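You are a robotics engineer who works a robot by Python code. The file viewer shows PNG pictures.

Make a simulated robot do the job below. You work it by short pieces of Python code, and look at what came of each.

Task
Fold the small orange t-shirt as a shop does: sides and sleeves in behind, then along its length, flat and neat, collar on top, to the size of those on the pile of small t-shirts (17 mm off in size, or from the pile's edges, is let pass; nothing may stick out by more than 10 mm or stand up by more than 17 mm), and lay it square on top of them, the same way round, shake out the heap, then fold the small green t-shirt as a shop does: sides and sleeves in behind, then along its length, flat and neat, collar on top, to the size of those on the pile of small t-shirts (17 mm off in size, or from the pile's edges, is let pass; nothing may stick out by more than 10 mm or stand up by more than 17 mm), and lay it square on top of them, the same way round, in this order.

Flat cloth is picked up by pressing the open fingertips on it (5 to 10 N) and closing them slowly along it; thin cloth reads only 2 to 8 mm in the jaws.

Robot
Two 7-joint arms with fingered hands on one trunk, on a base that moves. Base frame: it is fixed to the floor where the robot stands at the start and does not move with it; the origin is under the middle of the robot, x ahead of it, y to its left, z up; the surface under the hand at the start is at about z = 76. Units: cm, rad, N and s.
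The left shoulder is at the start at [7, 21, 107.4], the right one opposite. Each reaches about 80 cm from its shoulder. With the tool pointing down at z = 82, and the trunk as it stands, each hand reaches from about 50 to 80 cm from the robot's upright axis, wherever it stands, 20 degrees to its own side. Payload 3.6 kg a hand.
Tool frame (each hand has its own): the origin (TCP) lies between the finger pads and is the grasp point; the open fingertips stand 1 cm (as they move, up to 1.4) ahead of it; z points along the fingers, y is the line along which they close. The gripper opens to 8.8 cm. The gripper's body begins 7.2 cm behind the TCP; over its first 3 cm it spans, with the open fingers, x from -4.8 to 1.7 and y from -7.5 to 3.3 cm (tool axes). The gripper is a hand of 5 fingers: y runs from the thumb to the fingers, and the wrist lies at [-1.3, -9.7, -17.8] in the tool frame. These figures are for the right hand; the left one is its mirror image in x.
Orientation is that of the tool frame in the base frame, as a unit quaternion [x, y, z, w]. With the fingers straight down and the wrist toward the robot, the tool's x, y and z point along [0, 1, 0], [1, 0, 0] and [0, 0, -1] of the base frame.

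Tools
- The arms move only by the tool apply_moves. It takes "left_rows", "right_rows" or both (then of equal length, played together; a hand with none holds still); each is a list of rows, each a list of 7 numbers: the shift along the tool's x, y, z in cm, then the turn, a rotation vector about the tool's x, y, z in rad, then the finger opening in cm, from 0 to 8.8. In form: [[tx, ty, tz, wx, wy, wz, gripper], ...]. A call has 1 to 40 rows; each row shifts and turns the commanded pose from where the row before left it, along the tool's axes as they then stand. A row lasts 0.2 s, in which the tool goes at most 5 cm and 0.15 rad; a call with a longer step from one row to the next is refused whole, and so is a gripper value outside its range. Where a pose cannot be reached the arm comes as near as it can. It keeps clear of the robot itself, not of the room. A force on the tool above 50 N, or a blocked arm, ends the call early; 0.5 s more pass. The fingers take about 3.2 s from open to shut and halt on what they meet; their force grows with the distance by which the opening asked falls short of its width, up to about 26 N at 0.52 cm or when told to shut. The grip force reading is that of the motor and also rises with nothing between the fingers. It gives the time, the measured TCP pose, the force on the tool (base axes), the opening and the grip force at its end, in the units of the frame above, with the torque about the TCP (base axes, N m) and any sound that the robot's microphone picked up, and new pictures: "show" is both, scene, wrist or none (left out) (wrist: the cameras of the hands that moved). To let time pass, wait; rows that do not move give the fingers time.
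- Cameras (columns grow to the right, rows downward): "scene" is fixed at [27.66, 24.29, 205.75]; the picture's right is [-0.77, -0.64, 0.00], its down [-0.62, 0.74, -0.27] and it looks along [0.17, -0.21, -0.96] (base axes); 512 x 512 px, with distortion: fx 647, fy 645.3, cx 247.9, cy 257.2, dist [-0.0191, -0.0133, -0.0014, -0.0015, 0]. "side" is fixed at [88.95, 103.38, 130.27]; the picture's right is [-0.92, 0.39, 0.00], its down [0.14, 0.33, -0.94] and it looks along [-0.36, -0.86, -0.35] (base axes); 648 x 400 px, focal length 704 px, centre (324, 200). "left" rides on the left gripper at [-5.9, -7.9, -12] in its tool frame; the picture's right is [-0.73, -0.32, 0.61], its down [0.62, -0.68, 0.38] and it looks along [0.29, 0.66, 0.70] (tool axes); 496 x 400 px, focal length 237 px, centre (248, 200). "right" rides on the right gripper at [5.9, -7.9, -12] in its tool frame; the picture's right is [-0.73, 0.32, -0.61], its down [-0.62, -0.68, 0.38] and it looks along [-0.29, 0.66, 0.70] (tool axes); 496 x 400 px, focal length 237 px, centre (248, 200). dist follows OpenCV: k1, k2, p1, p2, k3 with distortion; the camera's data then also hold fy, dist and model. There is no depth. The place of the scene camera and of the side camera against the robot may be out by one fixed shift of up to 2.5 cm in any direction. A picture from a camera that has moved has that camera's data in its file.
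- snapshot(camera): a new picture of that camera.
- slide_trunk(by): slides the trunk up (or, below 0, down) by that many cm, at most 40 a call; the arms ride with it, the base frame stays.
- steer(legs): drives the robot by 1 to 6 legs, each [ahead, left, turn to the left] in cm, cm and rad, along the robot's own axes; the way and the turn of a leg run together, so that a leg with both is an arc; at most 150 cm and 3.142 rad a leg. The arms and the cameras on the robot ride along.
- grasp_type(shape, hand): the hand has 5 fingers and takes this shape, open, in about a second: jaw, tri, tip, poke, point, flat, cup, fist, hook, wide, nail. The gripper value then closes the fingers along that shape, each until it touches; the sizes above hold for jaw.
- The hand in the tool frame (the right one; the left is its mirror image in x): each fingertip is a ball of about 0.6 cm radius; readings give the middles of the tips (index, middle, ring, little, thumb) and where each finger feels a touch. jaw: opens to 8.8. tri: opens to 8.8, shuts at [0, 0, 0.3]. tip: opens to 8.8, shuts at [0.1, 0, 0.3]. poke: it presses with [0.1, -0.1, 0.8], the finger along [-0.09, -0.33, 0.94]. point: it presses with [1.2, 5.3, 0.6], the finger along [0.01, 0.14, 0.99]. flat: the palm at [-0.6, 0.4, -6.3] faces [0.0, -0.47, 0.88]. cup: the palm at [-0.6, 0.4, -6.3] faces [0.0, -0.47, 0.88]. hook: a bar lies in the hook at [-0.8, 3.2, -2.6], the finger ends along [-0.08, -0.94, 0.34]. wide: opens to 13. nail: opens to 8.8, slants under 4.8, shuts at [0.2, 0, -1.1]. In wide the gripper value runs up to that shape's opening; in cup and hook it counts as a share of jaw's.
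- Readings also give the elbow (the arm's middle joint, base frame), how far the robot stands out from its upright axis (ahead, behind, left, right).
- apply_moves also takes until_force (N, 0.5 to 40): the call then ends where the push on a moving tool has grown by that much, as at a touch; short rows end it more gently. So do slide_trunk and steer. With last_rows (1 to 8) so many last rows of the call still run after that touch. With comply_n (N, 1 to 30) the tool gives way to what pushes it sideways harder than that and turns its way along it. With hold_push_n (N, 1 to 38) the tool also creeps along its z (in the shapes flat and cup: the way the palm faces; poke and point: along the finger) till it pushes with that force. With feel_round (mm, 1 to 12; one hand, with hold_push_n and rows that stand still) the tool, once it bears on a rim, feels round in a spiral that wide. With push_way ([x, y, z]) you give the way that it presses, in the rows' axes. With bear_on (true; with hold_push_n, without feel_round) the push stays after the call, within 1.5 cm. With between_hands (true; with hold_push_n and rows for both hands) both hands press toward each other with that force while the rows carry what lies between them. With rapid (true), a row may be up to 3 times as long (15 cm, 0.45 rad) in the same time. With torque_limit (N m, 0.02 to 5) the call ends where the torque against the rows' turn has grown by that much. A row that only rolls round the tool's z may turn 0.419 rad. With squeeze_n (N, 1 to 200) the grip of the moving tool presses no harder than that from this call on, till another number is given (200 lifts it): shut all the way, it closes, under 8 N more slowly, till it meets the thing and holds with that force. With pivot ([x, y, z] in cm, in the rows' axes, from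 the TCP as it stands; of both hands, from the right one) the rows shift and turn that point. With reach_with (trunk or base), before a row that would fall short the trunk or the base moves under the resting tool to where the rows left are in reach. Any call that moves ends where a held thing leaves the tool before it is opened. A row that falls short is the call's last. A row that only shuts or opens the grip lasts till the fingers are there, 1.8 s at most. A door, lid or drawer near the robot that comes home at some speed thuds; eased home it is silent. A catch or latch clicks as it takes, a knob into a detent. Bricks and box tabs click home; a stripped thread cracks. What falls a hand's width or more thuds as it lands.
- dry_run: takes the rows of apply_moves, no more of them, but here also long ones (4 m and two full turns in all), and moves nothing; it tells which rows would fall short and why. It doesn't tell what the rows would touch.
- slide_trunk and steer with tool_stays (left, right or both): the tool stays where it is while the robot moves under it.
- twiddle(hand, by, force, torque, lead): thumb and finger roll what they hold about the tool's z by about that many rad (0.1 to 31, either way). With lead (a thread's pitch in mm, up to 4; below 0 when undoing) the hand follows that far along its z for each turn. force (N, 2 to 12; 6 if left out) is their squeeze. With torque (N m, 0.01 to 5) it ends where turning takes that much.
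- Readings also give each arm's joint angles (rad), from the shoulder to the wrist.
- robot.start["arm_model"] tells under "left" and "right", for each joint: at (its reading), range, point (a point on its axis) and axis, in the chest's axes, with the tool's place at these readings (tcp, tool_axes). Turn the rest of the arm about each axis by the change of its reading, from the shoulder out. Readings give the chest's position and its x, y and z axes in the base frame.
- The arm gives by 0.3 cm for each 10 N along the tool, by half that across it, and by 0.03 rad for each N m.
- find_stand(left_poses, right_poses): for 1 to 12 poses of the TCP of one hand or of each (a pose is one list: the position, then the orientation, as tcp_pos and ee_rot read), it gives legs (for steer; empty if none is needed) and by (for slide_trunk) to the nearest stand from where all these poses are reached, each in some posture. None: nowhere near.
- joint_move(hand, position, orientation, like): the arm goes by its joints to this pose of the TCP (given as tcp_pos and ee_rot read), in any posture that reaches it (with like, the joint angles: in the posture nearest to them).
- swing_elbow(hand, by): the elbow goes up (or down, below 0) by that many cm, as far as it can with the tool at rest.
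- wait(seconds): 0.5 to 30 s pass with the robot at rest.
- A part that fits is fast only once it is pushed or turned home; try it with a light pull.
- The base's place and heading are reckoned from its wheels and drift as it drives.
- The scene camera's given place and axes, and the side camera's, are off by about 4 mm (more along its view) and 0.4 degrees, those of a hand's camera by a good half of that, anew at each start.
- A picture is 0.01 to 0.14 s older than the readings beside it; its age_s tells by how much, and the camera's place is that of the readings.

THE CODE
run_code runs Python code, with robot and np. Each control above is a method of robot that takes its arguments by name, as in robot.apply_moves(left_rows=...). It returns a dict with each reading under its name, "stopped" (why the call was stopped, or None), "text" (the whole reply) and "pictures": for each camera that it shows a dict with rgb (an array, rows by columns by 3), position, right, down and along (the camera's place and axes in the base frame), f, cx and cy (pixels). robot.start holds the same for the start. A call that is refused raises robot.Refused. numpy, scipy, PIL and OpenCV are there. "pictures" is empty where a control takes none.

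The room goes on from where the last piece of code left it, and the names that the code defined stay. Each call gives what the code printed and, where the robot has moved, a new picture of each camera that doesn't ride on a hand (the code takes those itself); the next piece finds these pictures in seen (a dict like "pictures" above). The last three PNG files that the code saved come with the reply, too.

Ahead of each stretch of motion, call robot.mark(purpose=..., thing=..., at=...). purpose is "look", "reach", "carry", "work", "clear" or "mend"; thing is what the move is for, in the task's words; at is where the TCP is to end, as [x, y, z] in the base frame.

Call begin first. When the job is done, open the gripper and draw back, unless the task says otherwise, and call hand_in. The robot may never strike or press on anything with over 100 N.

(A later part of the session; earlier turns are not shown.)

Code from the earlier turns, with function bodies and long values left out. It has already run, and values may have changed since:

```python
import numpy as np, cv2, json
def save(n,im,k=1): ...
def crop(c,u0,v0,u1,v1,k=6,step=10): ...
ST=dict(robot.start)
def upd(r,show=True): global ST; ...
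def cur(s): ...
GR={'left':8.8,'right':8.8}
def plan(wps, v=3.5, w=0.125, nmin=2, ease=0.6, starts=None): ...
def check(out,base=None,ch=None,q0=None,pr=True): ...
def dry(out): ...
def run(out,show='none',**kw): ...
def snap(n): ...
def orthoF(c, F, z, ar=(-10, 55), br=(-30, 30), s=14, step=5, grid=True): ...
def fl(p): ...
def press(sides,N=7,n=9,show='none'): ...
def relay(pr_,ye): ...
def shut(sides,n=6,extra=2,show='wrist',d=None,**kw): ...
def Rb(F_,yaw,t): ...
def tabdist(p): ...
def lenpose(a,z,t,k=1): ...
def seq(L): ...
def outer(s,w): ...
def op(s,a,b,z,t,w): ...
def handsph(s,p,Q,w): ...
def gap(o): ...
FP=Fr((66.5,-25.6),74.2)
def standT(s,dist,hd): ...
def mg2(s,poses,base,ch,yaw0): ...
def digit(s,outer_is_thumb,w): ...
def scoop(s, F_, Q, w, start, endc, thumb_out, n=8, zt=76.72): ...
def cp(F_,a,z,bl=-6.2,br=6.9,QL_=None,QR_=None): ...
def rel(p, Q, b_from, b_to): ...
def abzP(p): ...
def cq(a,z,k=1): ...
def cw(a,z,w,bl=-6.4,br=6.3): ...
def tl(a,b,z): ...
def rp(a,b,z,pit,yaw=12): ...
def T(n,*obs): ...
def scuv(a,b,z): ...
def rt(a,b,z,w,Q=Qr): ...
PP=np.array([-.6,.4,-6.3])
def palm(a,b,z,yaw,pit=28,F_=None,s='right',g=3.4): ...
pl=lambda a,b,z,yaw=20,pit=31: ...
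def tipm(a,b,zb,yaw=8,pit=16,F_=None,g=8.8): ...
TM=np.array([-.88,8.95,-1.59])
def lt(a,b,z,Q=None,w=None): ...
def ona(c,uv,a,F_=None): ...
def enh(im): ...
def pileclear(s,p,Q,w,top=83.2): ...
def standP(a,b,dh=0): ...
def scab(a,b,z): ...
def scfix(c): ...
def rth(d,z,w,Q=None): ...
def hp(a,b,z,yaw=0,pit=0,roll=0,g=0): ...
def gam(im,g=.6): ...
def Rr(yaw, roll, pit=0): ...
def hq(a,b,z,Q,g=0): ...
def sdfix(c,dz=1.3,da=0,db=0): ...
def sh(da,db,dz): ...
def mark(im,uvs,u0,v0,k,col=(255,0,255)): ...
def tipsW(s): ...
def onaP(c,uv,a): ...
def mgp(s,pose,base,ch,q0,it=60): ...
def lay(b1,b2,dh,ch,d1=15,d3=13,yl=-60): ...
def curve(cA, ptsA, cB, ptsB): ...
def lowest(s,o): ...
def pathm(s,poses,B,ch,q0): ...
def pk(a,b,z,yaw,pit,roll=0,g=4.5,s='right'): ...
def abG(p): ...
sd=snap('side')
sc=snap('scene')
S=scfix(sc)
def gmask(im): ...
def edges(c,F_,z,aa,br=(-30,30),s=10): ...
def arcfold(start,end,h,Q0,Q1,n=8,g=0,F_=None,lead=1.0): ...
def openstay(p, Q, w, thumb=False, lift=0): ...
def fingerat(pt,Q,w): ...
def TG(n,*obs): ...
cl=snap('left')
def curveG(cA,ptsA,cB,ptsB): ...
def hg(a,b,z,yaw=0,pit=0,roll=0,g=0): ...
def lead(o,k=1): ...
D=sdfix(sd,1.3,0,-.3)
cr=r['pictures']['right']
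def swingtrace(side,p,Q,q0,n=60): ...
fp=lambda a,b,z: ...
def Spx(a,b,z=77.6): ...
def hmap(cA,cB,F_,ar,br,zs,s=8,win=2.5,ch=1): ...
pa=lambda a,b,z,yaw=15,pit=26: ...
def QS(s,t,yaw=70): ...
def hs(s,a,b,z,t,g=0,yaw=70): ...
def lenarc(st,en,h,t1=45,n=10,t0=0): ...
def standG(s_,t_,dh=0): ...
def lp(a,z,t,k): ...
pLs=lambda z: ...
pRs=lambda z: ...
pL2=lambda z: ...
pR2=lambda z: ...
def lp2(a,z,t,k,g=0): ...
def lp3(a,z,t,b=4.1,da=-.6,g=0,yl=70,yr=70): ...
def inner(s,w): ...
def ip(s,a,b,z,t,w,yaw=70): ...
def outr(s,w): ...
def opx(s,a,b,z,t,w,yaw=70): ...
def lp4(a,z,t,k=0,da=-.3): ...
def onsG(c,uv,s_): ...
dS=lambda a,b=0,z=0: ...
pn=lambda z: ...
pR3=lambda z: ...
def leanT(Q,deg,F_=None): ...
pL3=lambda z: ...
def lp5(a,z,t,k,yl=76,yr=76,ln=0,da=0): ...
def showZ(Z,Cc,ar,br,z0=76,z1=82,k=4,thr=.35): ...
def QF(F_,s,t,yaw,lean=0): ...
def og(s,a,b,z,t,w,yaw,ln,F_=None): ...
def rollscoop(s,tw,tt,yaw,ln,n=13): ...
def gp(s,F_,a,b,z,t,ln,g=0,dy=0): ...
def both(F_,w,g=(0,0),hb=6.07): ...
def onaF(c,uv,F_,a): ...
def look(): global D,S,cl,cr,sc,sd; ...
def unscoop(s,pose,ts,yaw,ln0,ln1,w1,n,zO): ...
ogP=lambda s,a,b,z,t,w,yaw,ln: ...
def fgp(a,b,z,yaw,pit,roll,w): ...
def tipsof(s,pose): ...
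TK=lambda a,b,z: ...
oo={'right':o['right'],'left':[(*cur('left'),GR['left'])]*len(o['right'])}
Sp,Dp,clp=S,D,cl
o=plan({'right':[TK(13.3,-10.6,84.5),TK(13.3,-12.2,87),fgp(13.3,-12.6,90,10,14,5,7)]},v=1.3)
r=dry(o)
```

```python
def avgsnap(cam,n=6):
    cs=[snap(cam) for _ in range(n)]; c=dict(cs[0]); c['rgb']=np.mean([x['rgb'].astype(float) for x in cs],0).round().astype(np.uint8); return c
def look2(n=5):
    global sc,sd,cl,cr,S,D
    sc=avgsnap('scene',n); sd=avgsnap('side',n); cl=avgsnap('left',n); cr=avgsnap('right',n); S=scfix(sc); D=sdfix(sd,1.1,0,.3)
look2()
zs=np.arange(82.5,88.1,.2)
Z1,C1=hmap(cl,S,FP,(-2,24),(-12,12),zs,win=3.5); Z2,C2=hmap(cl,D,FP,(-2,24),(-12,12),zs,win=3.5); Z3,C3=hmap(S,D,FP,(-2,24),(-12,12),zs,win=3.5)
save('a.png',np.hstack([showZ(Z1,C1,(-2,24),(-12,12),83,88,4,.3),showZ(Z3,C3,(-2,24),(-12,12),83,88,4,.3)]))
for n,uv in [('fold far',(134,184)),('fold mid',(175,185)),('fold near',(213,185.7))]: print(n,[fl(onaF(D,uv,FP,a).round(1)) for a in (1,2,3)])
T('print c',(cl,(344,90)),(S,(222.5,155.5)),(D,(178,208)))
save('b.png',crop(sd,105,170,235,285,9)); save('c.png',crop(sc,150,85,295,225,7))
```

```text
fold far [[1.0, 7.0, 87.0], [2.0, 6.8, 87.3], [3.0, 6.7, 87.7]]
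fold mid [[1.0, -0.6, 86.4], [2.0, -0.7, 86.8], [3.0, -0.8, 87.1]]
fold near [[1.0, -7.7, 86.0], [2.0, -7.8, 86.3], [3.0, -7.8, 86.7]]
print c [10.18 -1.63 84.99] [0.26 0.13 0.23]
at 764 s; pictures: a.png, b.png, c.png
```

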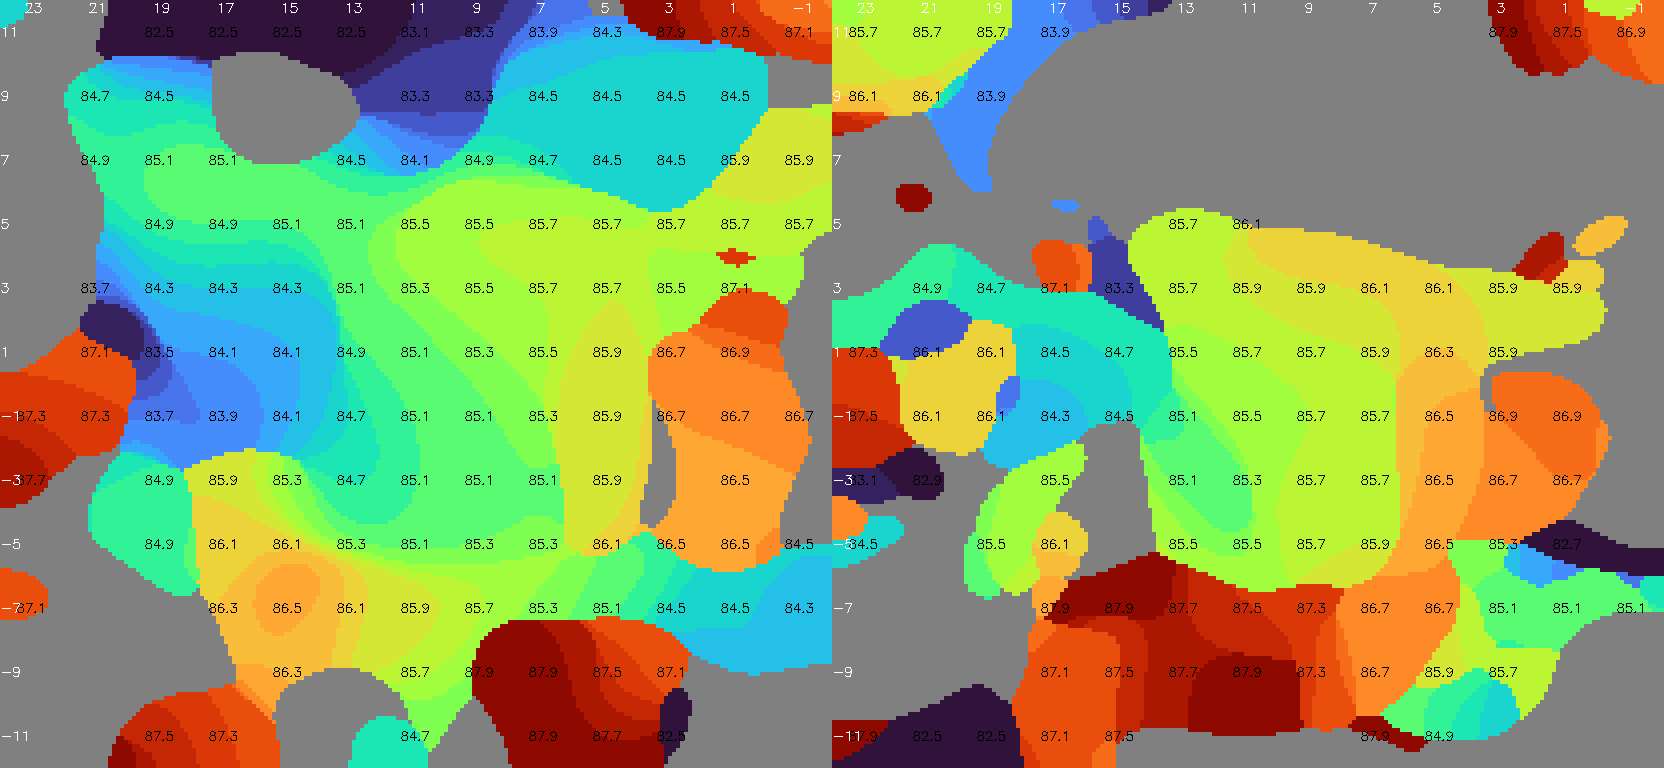

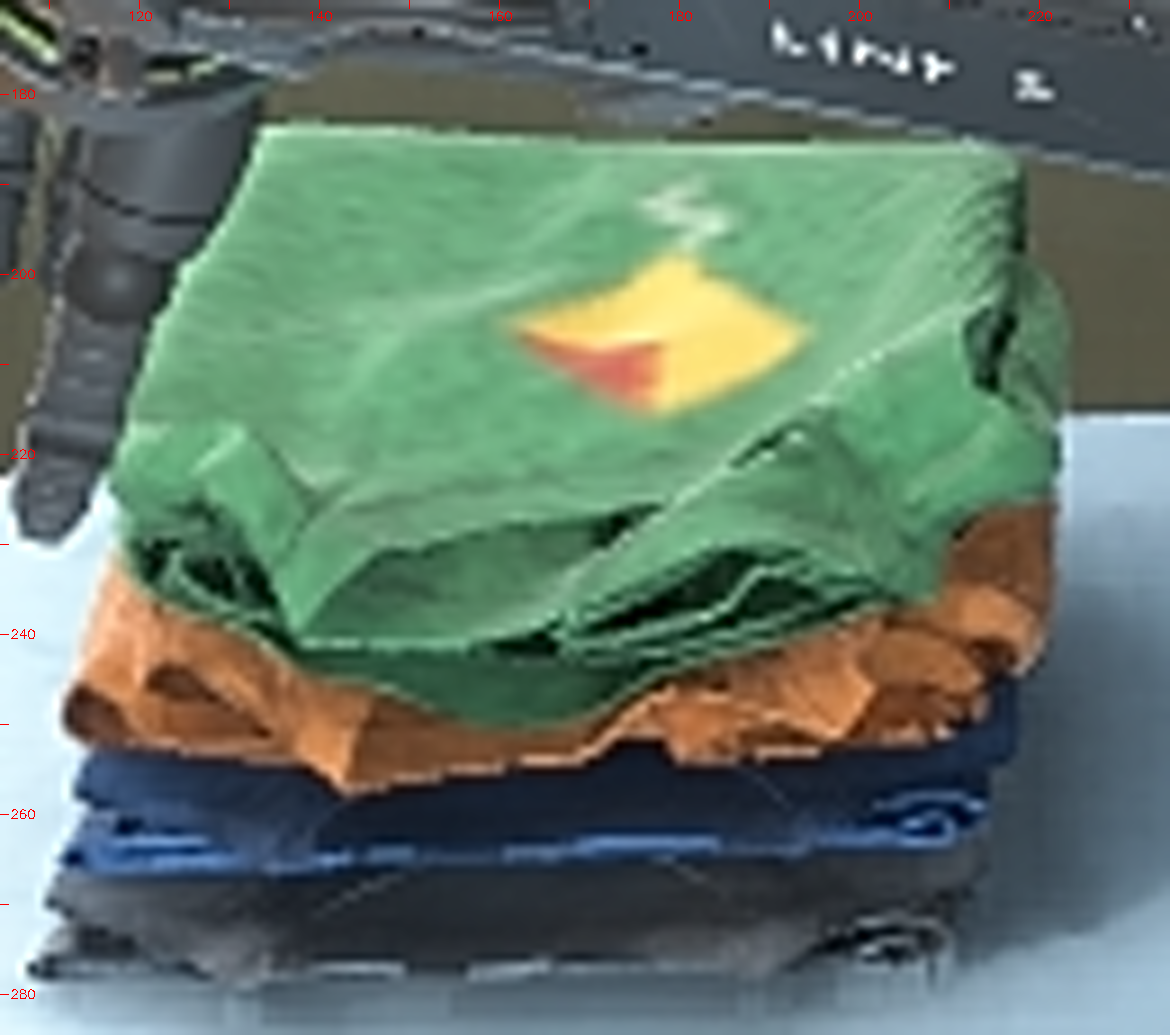

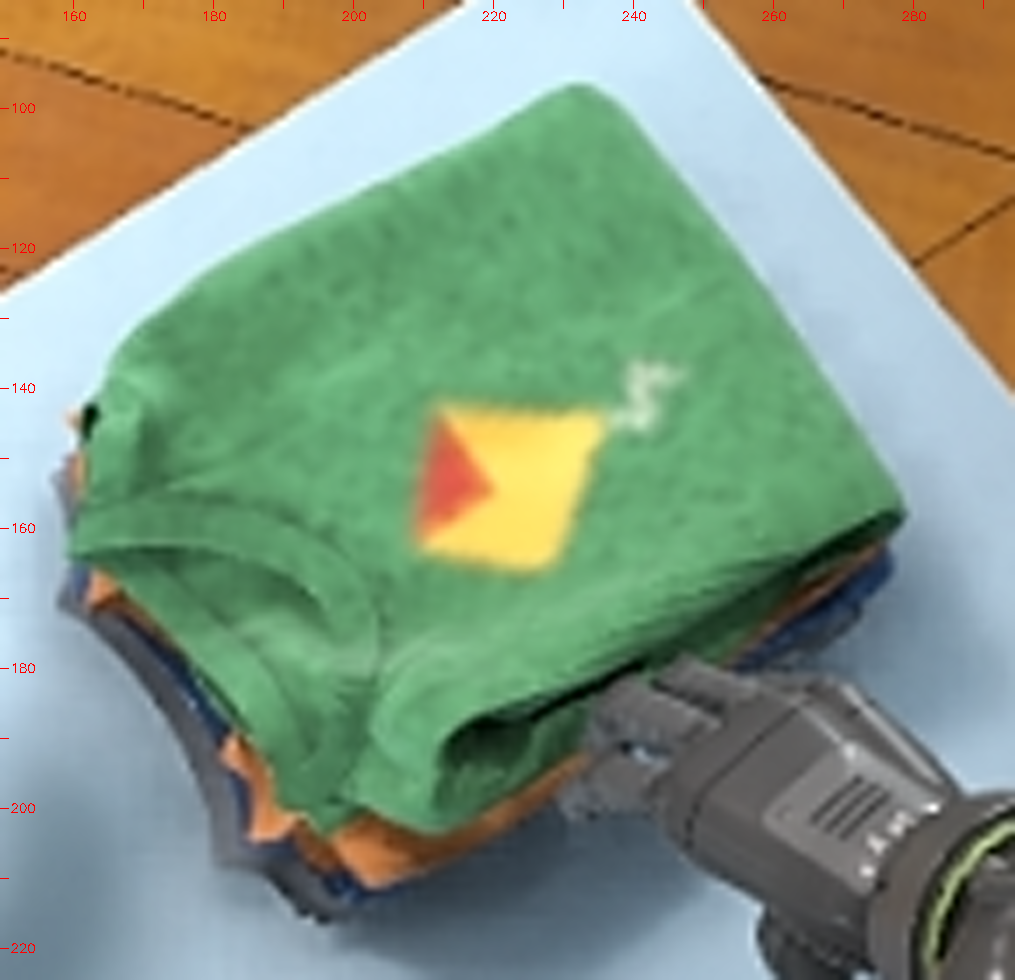

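```python
Sp,Dp,clp=S,D,cl
robot.mark(purpose='work',thing='small green t-shirt (press the fold end flat)',at=fl(pl(2.9,-1.8,86,5,30)[0]))
r=robot.grasp_type(shape='flat',hand='right'); upd(r); GR['right']=8.8
n=np.array([0,-.47,.88]); f_=np.array([0,.88,.47])
for t in ST['right_fingertips']: t=np.array(t)-PP; print(t[0].round(2),(t@f_).round(2),(t@n).round(2))
print('palm now',abzP(cur('right')[0]+cur('right')[1]@PP))
o=plan({'right':[pl(6,-7,92,7,24),pl(3.0,-2.2,90,5,30),pl(3.0,-1.9,87.3,5,30)]},v=2.6); check(o); r=dry(o)
print([fl(abzP(o['right'][-1][0]+o['right'][-1][1]@np.array(t)).round(1)) for t in ST['right_fingertips']])
```

```text
t=764.8 stopped=None base=[7.81, 5.1, -0.277] chest=[8.28, 5.01, 104.75]
  left [80.67, 1.12, 92.52] F [0.0, -1.0, 0.2] w 5.51 gf 0.0 q [ 1.45  0.43 -1.05  0.67  1.92 -1.22 -1.35]
  right [54.03, -8.12, 89.33] F [-0.3, 0.2, -0.2] w 8.06 gf 0.1 q [ 1.89  0.49 -1.91  2.22  0.74 -1.24  1.82]
1.47 8.66 0.51
-0.37 9.47 0.83
-2.11 8.71 0.76
-3.96 6.65 0.65
4.6 4.66 0.3
palm now [ 12.09 -17.67  95.46]
right 11 min margin 0.24 at 0 end q [ 1.36  0.62 -1.69  1.69  0.14 -0.98  1.56]
every row is in reach
right fingertips at the last pose, as now bent (base frame): [[74.4, -22.2, 87.1], [74.9, -24.2, 86.9], [73.7, -25.8, 86.9], [71.4, -27.2, 87.0], [71.0, -18.5, 87.2]]
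[[5.2, 6.6, 87.1], [3.5, 7.6, 86.8], [1.7, 7.0, 86.8], [-0.4, 5.1, 86.9], [8.0, 2.4, 87.2]]
at 765 s; pictures: scene, side
```

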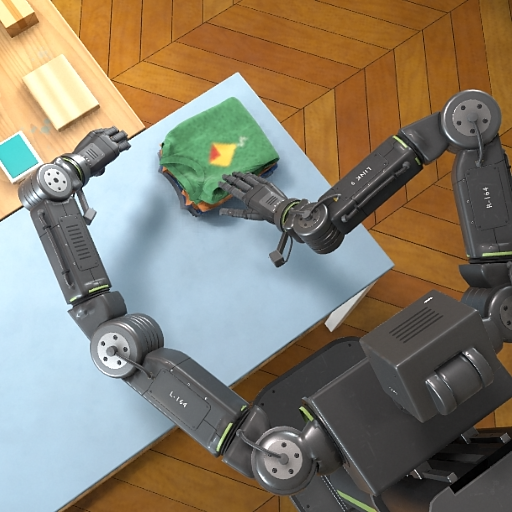

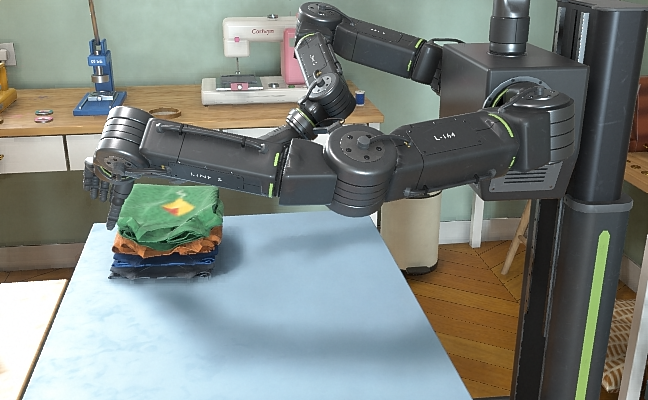

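```python
o=plan({'right':[pl(6,-7,92,8,25),pl(2.8,-2.2,89.8,6,33),pl(2.8,-2.0,87.5,6,33),pl(2.8,-2.0,85.7,6,33)]},v=2.2); check(o); r=dry(o)
if 'short' not in r['text'][:80]:
    run(o); r=press(['right'],6,8); p,Q=cur('right'); print('palm',abzP(p+Q@PP).round(2),[fl(abzP(x).round(1)) for x in tipsW('right')],ST['right_touch']); look()
    save('a.png',np.hstack([orthoF(Sp,FP,85,(-4,26),(-14,13),24),orthoF(S,FP,85,(-4,26),(-14,13),24)])); save('b.png',np.hstack([cl['rgb'],cr['rgb']]),2); save('c.png',crop(sd,95,160,265,290,6))
```

```text
right 14 min margin 0.24 at 0 end q [ 1.26  0.63 -1.62  1.67  0.01 -0.94  1.57]
every row is in reach
right fingertips at the last pose, as now bent (base frame): [[74.3, -22.3, 86.0], [74.8, -24.2, 85.8], [73.7, -25.8, 85.7], [71.4, -27.3, 85.7], [70.8, -18.6, 85.9]]
t=768.2 stopped=None base=[7.81, 5.1, -0.277] chest=[8.3, 4.98, 104.63]
  left [80.68, 1.11, 92.53] F [0.5, -0.3, 0.1] w 5.51 gf 0.0 q [ 1.45  0.44 -1.05  0.68  1.92 -1.22 -1.35]
  right [68.6, -22.31, 80.31] F [-0.4, 0.2, -0.6] w 8.06 gf 0.2 q [ 1.57  0.56 -2.04  1.68  0.04 -0.94  1.91]
t=771.0 stopped=None base=[7.81, 5.1, -0.277] chest=[8.28, 4.99, 104.63]
  left [80.66, 1.1, 92.53] F [0.3, -0.6, 0.3] w 5.51 gf 0.1 q [ 1.45  0.43 -1.05  0.68  1.92 -1.22 -1.35]
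  right [68.7, -22.28, 78.8] F [-0.3, -0.2, 1.1] w 8.06 gf 0.1 q [ 1.53  0.55 -2.04  1.65  0.01 -0.93  1.93]
palm [ 2.87 -1.82 84.29] [[5.4, 6.7, 85.0], [3.6, 7.8, 85.0], [1.6, 7.2, 85.0], [-0.3, 5.3, 84.5], [7.4, 2.7, 84.7]] [[0.76, 3.25, 0.99], None, None, None, None]
at 774 s; pictures: scene, side, a.png, b.png, c.png
```

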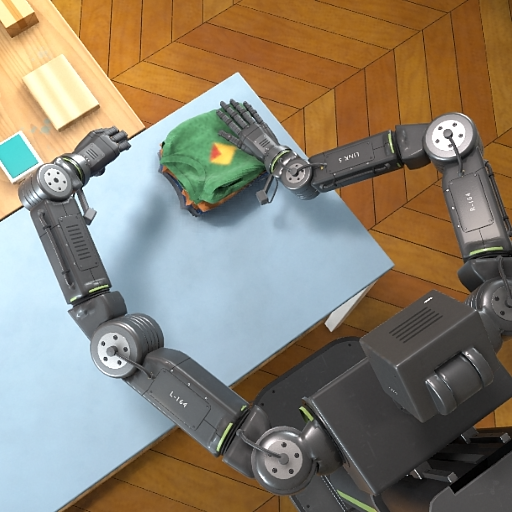

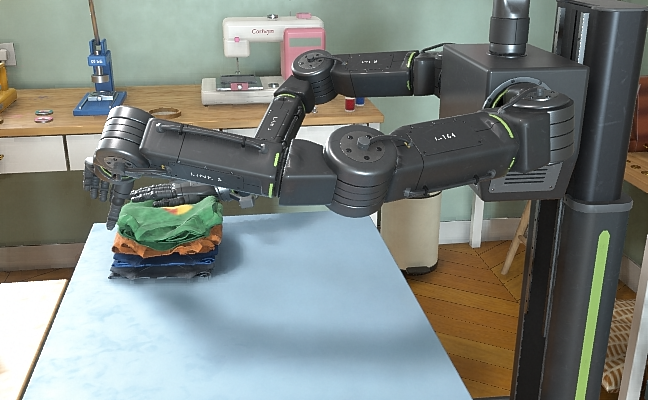

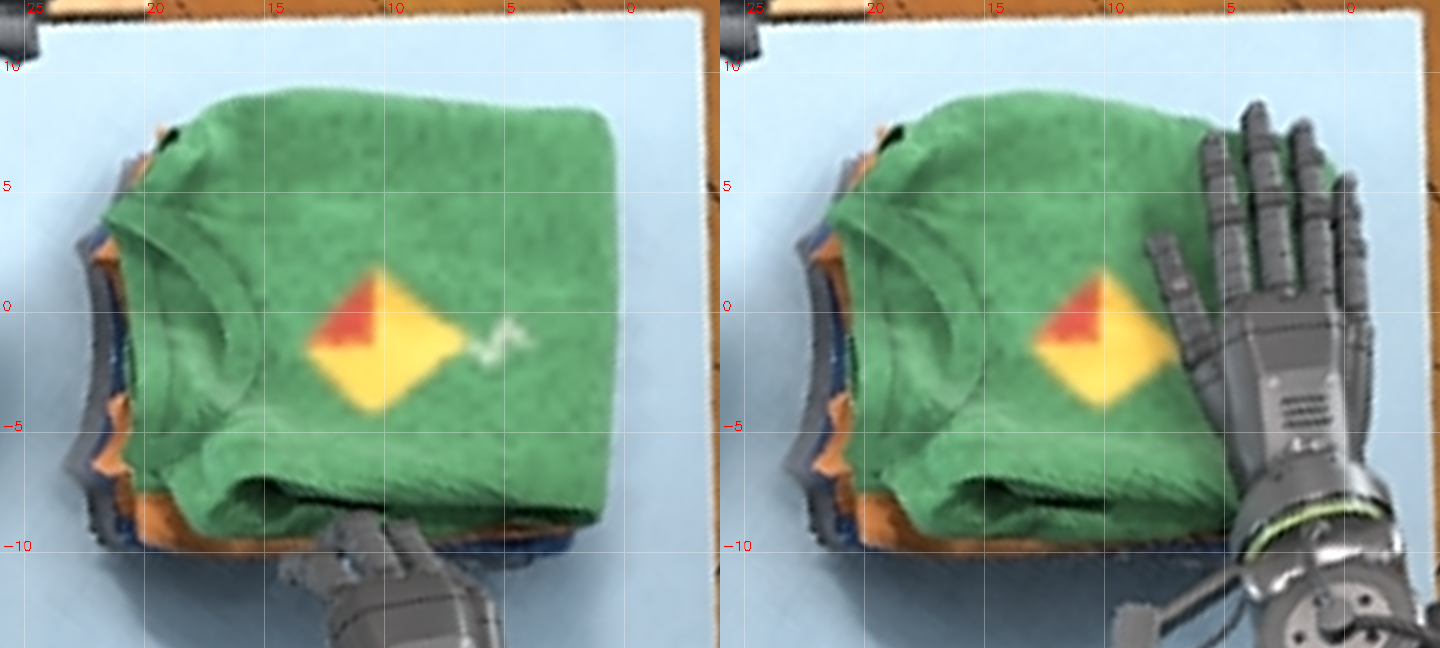

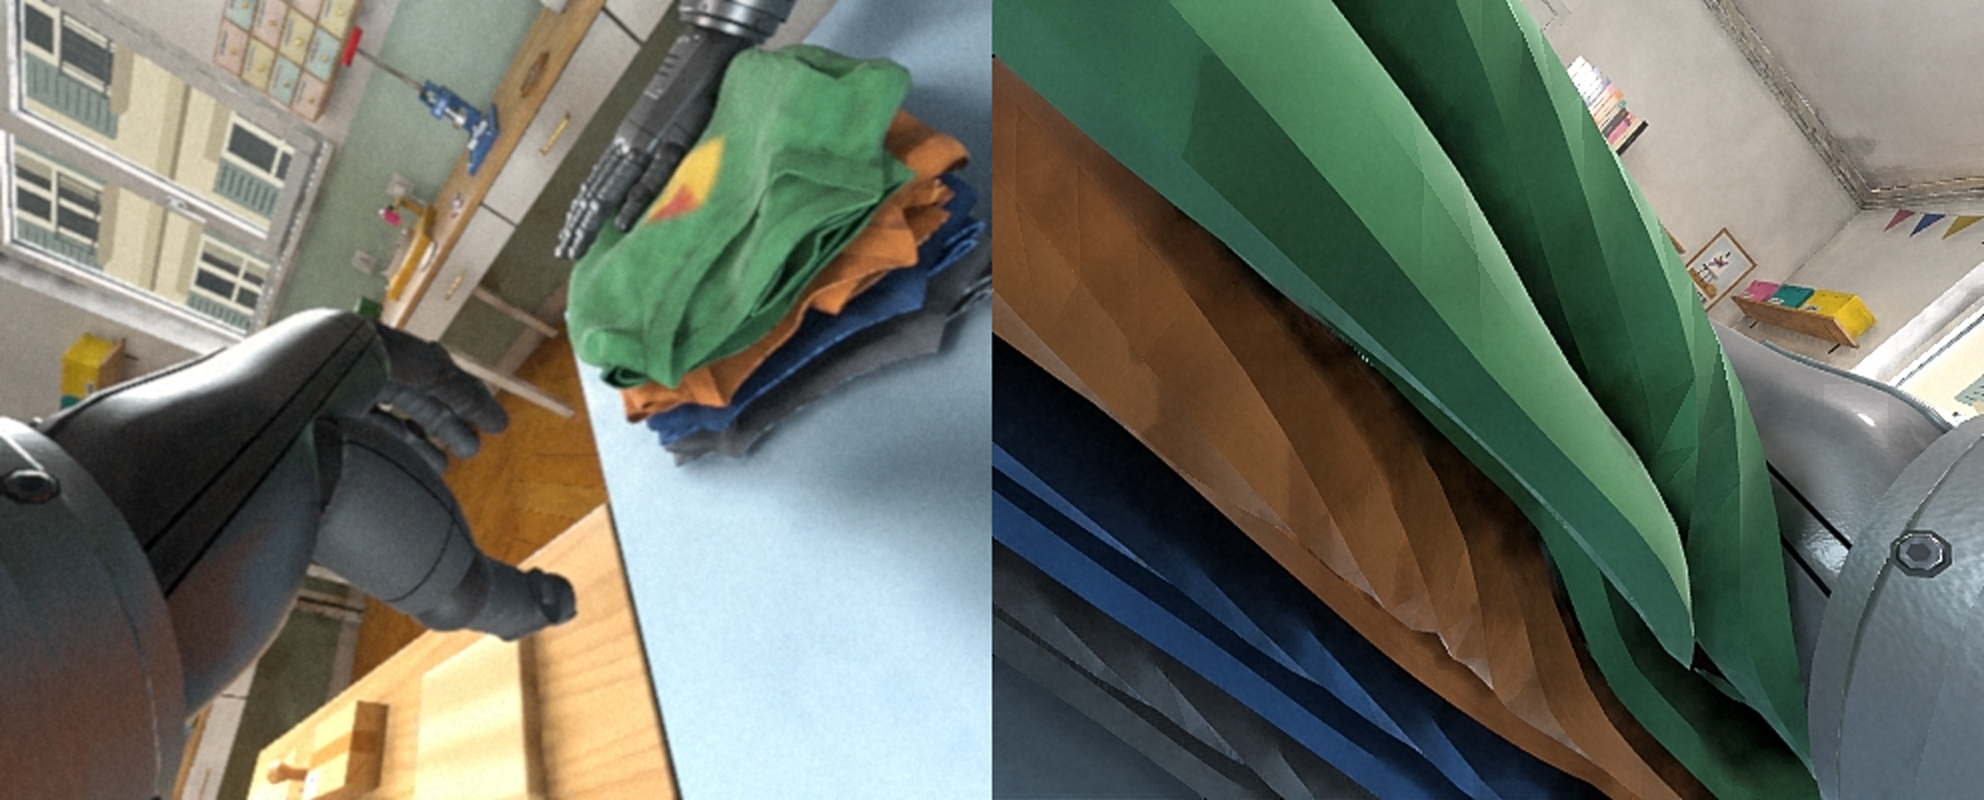

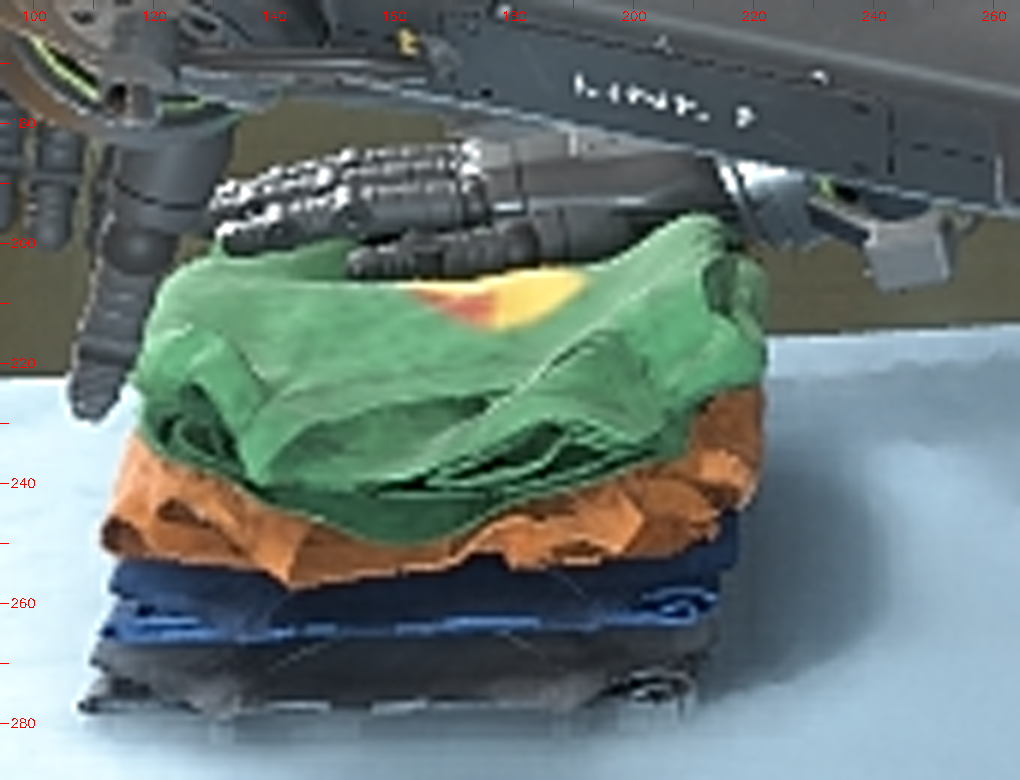

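```python
r=press(['right'],6,8); p,Q=cur('right'); print('palm',abzP(p+Q@PP).round(2))
c1=snap('side')
o=plan({'right':[(p+[0,0,3.5],Q,8.8),(p+[0,0,5.5]-np.r_[FP.b,0]*1.0,Q,8.8),pl(7,-9,92,10,26),pl(11,-14,92,14,22)]},v=2.2); check(o); r=dry(o)
if 'short' not in r['text'][:80]:
    run(o); look2()
    save('a.png',np.hstack([orthoF(Sp,FP,85,(-4,26),(-14,13),24),orthoF(S,FP,85,(-4,26),(-14,13),24)])); save('b.png',np.hstack([crop(clp,265,0,496,240,4),crop(cl,265,0,496,240,4)])); save('c.png',np.hstack([crop(x,105,170,235,285,5) for x in (Dp,c1,sd)]))
```

```text
t=779.6 stopped=None base=[7.81, 5.1, -0.277] chest=[8.25, 5.0, 104.64]
  left [80.64, 1.12, 92.55] F [0.3, -0.4, 0.0] w 5.51 gf 0.0 q [ 1.45  0.43 -1.05  0.67  1.92 -1.22 -1.35]
  right [68.76, -22.32, 78.24] F [-0.9, 0.0, 2.4] w 8.06 gf 0.0 q [ 1.52  0.54 -2.04  1.63 -0.01 -0.93  1.93]
palm [ 2.85 -1.75 83.73]
right 12 min margin 0.23 at 11 end q [ 1.77  0.51 -1.99  2.12  0.45 -1.19  1.77]
every row is in reach
right fingertips at the last pose, as now bent (base frame): [[64.8, -9.8, 90.9], [65.7, -11.7, 90.8], [64.8, -13.6, 90.8], [62.7, -15.4, 91.2], [61.0, -7.3, 91.3]]
t=783.1 stopped=None base=[7.81, 5.1, -0.277] chest=[8.28, 5.0, 104.65]
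  left [80.67, 1.12, 92.52] F [0.2, -0.2, 0.4] w 5.51 gf 0.2 q [ 1.45  0.43 -1.05  0.67  1.92 -1.22 -1.35]
  right [58.0, -10.65, 85.88] F [0.0, 0.1, 0.0] w 8.06 gf 0.1 q [ 1.77  0.51 -1.99  2.13  0.43 -1.2   1.78]
at 783 s; pictures: scene, side, a.png, b.png, c.png
```

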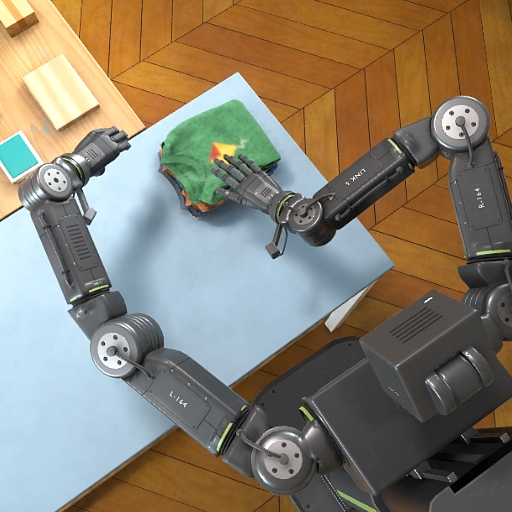

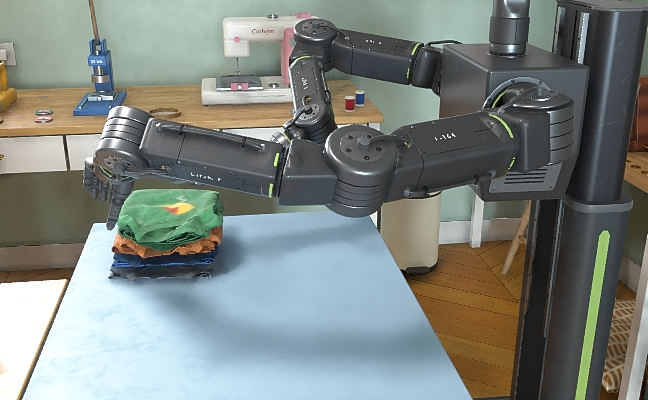

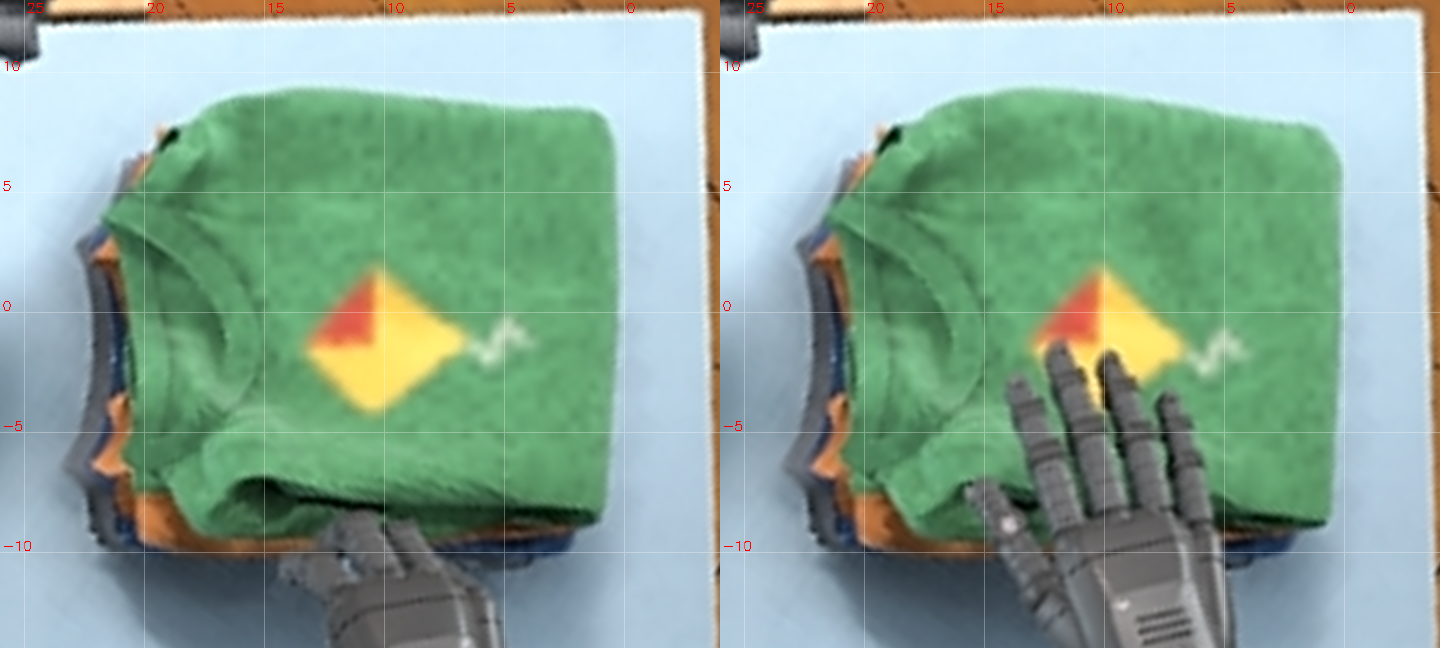

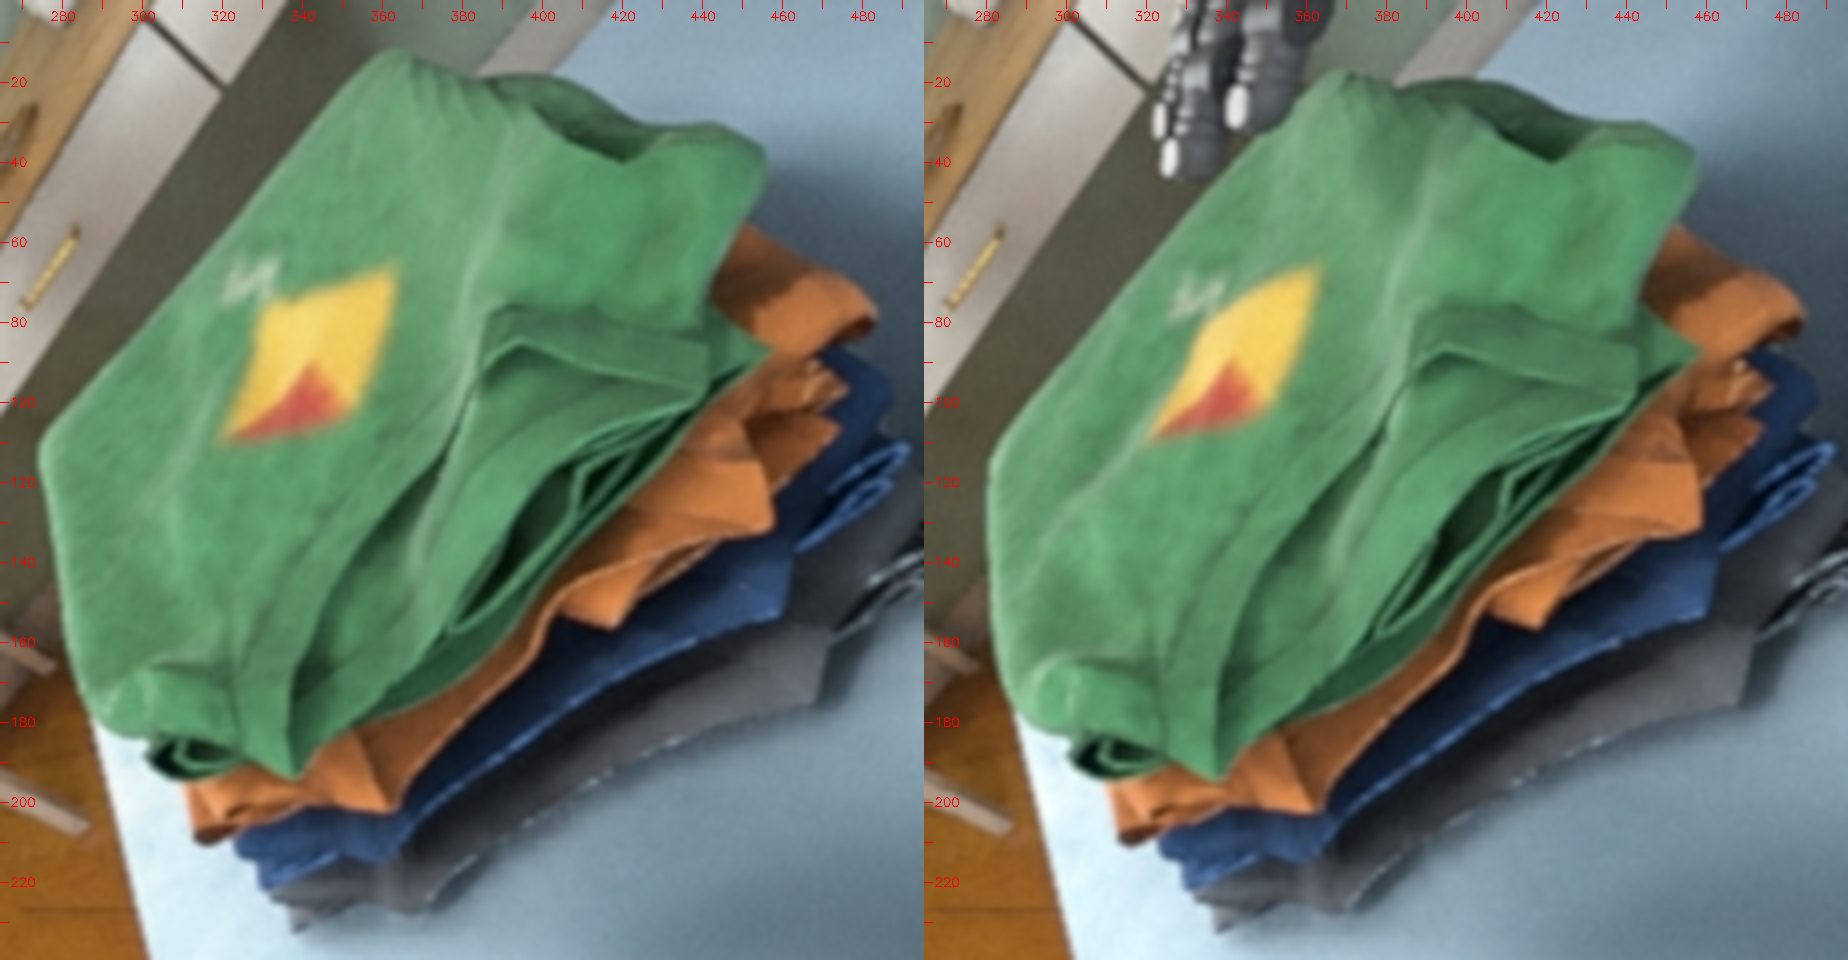

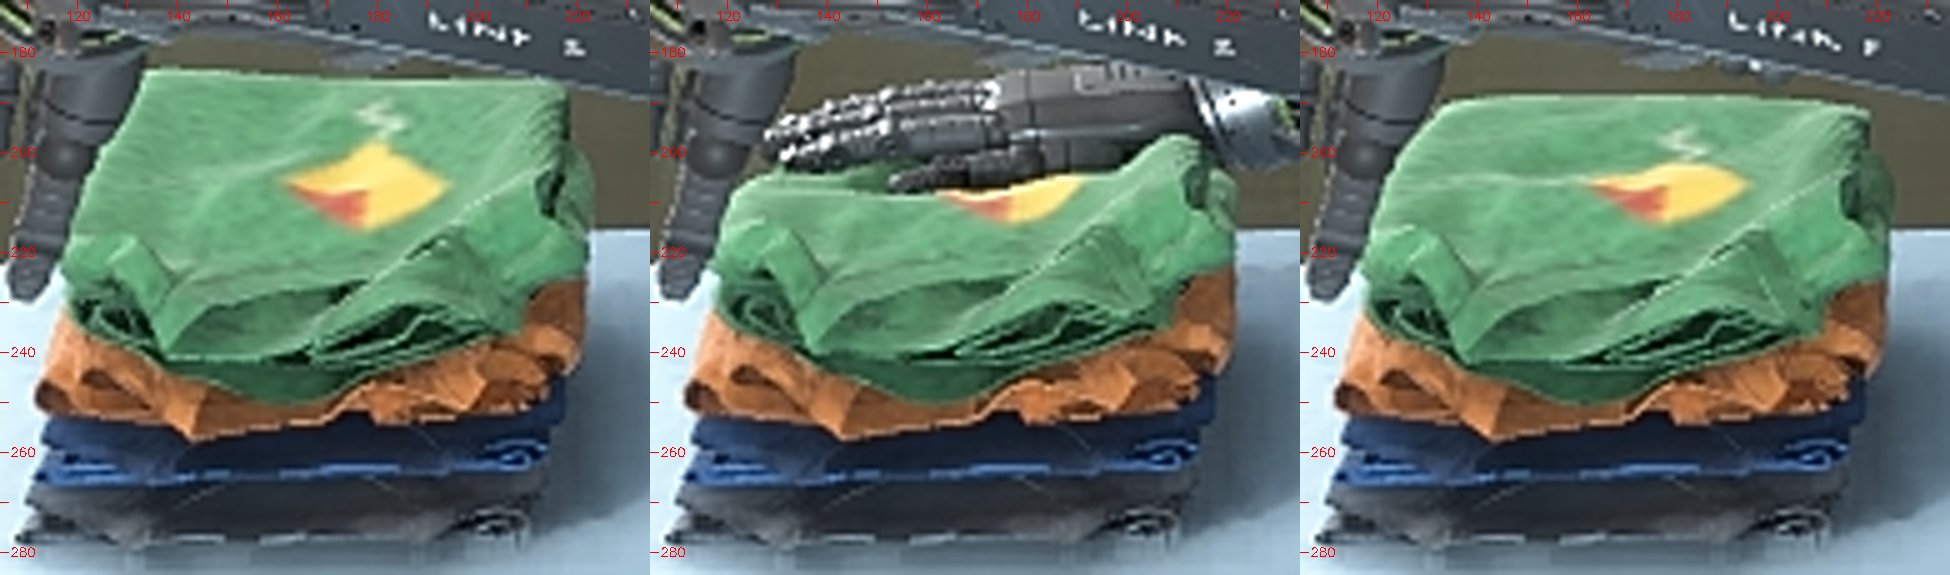

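```python
print(TM, ST['right_fingertips'])
TF=np.array(ST['right_fingertips'],float)
def blade(a,b,z,yaw=8,pit=12,roll=0):
    Q=FP.R(yaw,pit,roll); return (FP.P(a,b,z)-Q@TF[1],Q,8.8)
for yaw,pit,roll in [(8,12,0),(8,16,0),(8,20,0),(14,16,0),(14,20,0),(10,16,5)]:
    Wp=[blade(12,-9,90,12,20),blade(12,-11.2,87,yaw,pit,roll),blade(12,-11,84.9,yaw,pit,roll),blade(12,-7.5,84.5,yaw,pit,roll)]
    o=plan({'right':Wp},v=1.5); print(yaw,pit,roll,[fl(abzP(Wp[-1][0]+Wp[-1][1]@t).round(1)) for t in TF]); check(o)
for uv in [(222.8,208),(222.5,214),(222,222),(219,203)]: print(uv,[fl(onaF(D,uv,FP,a).round(1)) for a in (8,10,13,16.5)])
save('a.png',crop(cr,150,100,400,340,4))
```

```text
[-0.88  8.95 -1.59] [[0.98, 8.05, -2.11], [-0.9, 8.92, -1.6], [-2.82, 8.2, -2.01], [-4.63, 6.45, -3.04], [3.45, 4.82, -4.0]]
8 12 0 [[13.7, -8.7, 84.8], [12.0, -7.5, 84.5], [10.0, -8.0, 84.8], [7.9, -9.7, 85.4], [15.7, -12.6, 86.0]]
right 12 min margin 0.16 at 8 end q [ 1.84  0.39 -2.14  2.13  0.61 -1.22  1.96]
8 16 0 [[13.7, -8.7, 84.8], [12.0, -7.5, 84.5], [10.0, -8.0, 84.7], [7.9, -9.7, 85.2], [15.7, -12.7, 85.7]]
right 12 min margin 0.12 at 8 end q [ 1.83  0.37 -2.18  2.15  0.5  -1.26  2.04]
8 20 0 [[13.7, -8.7, 84.7], [12.0, -7.5, 84.5], [10.0, -8.0, 84.6], [7.9, -9.8, 85.0], [15.7, -12.7, 85.4]]
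right 12 min margin 0.07 at 8 end q [ 1.81  0.34 -2.23  2.15  0.4  -1.3   2.12]
14 16 0 [[13.6, -8.9, 84.8], [12.0, -7.5, 84.5], [9.9, -7.8, 84.7], [7.7, -9.3, 85.2], [15.1, -13.0, 85.7]]
right 12 min margin 0.15 at 7 end q [ 1.69  0.52 -2.05  2.17  0.42 -1.21  1.81]
14 20 0 [[13.6, -8.9, 84.7], [12.0, -7.5, 84.5], [9.9, -7.8, 84.6], [7.7, -9.3, 85.0], [15.1, -13.1, 85.4]]
right 12 min margin 0.10 at 7 end q [ 1.65  0.52 -2.06  2.18  0.29 -1.24  1.86]
10 16 5 [[13.6, -8.8, 84.9], [12.0, -7.5, 84.5], [9.9, -7.9, 84.5], [7.8, -9.5, 84.9], [15.2, -12.8, 86.0]]
right 12 min margin 0.15 at 7 end q [ 1.68  0.52 -2.04  2.17  0.4  -1.2   1.9 ]
(222.8, 208) [[8.0, -9.6, 84.0], [10.0, -9.6, 84.8], [13.0, -9.7, 85.9], [16.5, -9.8, 87.3]]
(222.5, 214) [[8.0, -9.5, 82.8], [10.0, -9.5, 83.6], [13.0, -9.6, 84.8], [16.5, -9.7, 86.2]]
(222, 222) [[8.0, -9.3, 81.2], [10.0, -9.4, 82.1], [13.0, -9.5, 83.3], [16.5, -9.6, 84.7]]
(219, 203) [[8.0, -8.9, 85.0], [10.0, -9.0, 85.8], [13.0, -9.1, 86.9], [16.5, -9.2, 88.3]]
at 783 s; pictures: a.png
```

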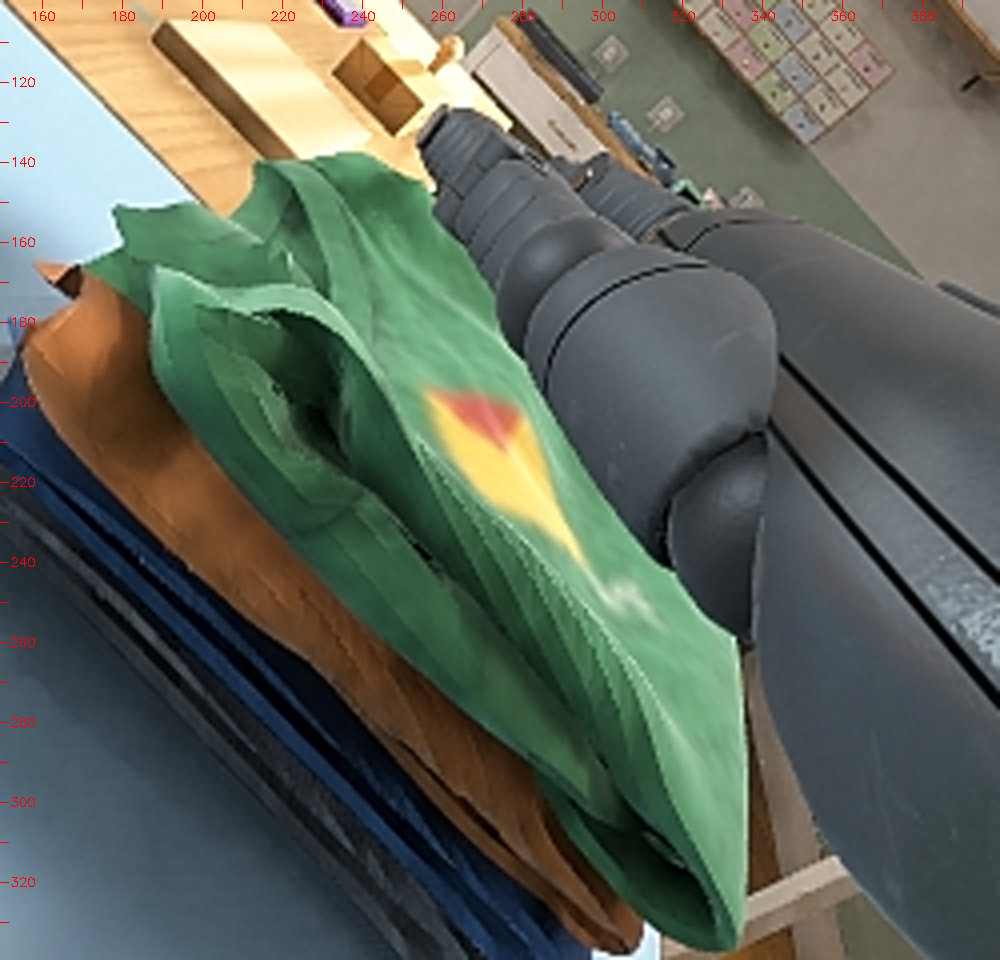

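```python
Sp,Dp,clp,crp=S,D,cl,cr
Wp=[blade(12.8,-9.5,89.6,11,18),blade(12.8,-11.5,86.8,8,13),blade(12.8,-11.2,84.6,7,12)]
o=plan({'right':Wp},v=1.8); r=dry(o)
if 'short' not in r['text'][:80]:
    robot.mark(purpose='work',thing='small green t-shirt (tuck the near sleeve in)',at=fl(blade(12.8,-7.4,84.3,7,12)[0]))
    run(o); print([fl(abzP(x).round(2)) for x in tipsW('right')]); c1=snap('side')
    o=plan({'right':[blade(12.8,-9.8,84.4,7,12),blade(12.8,-7.4,84.3,7,12)]},v=.55); run(o); look()
    print([fl(abzP(x).round(2)) for x in tipsW('right')])
    save('a.png',np.hstack([orthoF(Sp,FP,85,(-4,26),(-14,13),24),orthoF(S,FP,85,(-4,26),(-14,13),24)])); save('b.png',np.hstack([crop(cl,265,0,496,240,4),crop(cr,150,60,400,300,4)])); save('c.png',np.hstack([crop(x,105,170,255,285,6) for x in (c1,sd)]))
```

```text
every row is in reach
right fingertips at the last pose, as now bent (base frame): [[58.6, -8.2, 84.9], [59.2, -10.2, 84.7], [58.2, -11.9, 84.9], [55.9, -13.4, 85.6], [55.4, -5.3, 86.1]]
t=785.3 stopped=None base=[7.81, 5.1, -0.277] chest=[8.29, 5.02, 104.64]
  left [80.67, 1.14, 92.52] F [0.5, -0.8, 0.6] w 5.51 gf 0.1 q [ 1.45  0.43 -1.05  0.67  1.92 -1.22 -1.35]
  right [51.05, -8.04, 81.27] F [-0.1, -0.1, -0.1] w 8.06 gf 0.1 q [ 1.91  0.29 -2.17  2.24  0.65 -1.3   2.12]
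[[14.58, -12.37, 84.96], [12.83, -11.19, 84.64], [10.83, -11.73, 84.89], [8.8, -13.42, 85.55], [16.6, -16.19, 86.16]]
t=787.4 stopped=None base=[7.81, 5.1, -0.277] chest=[8.29, 5.02, 104.62]
  left [80.68, 1.14, 92.52] F [0.6, -0.7, 0.3] w 5.51 gf 0.1 q [ 1.45  0.43 -1.05  0.67  1.92 -1.22 -1.35]
  right [54.71, -9.17, 80.85] F [-0.2, 0.2, -0.3] w 8.06 gf 0.0 q [ 1.9   0.3  -2.19  2.12  0.64 -1.2   2.05]
[[14.5, -8.57, 84.6], [12.75, -7.39, 84.29], [10.75, -7.93, 84.54], [8.71, -9.62, 85.18], [16.5, -12.41, 85.77]]
at 788 s; pictures: scene, side, a.png, b.png, c.png
```

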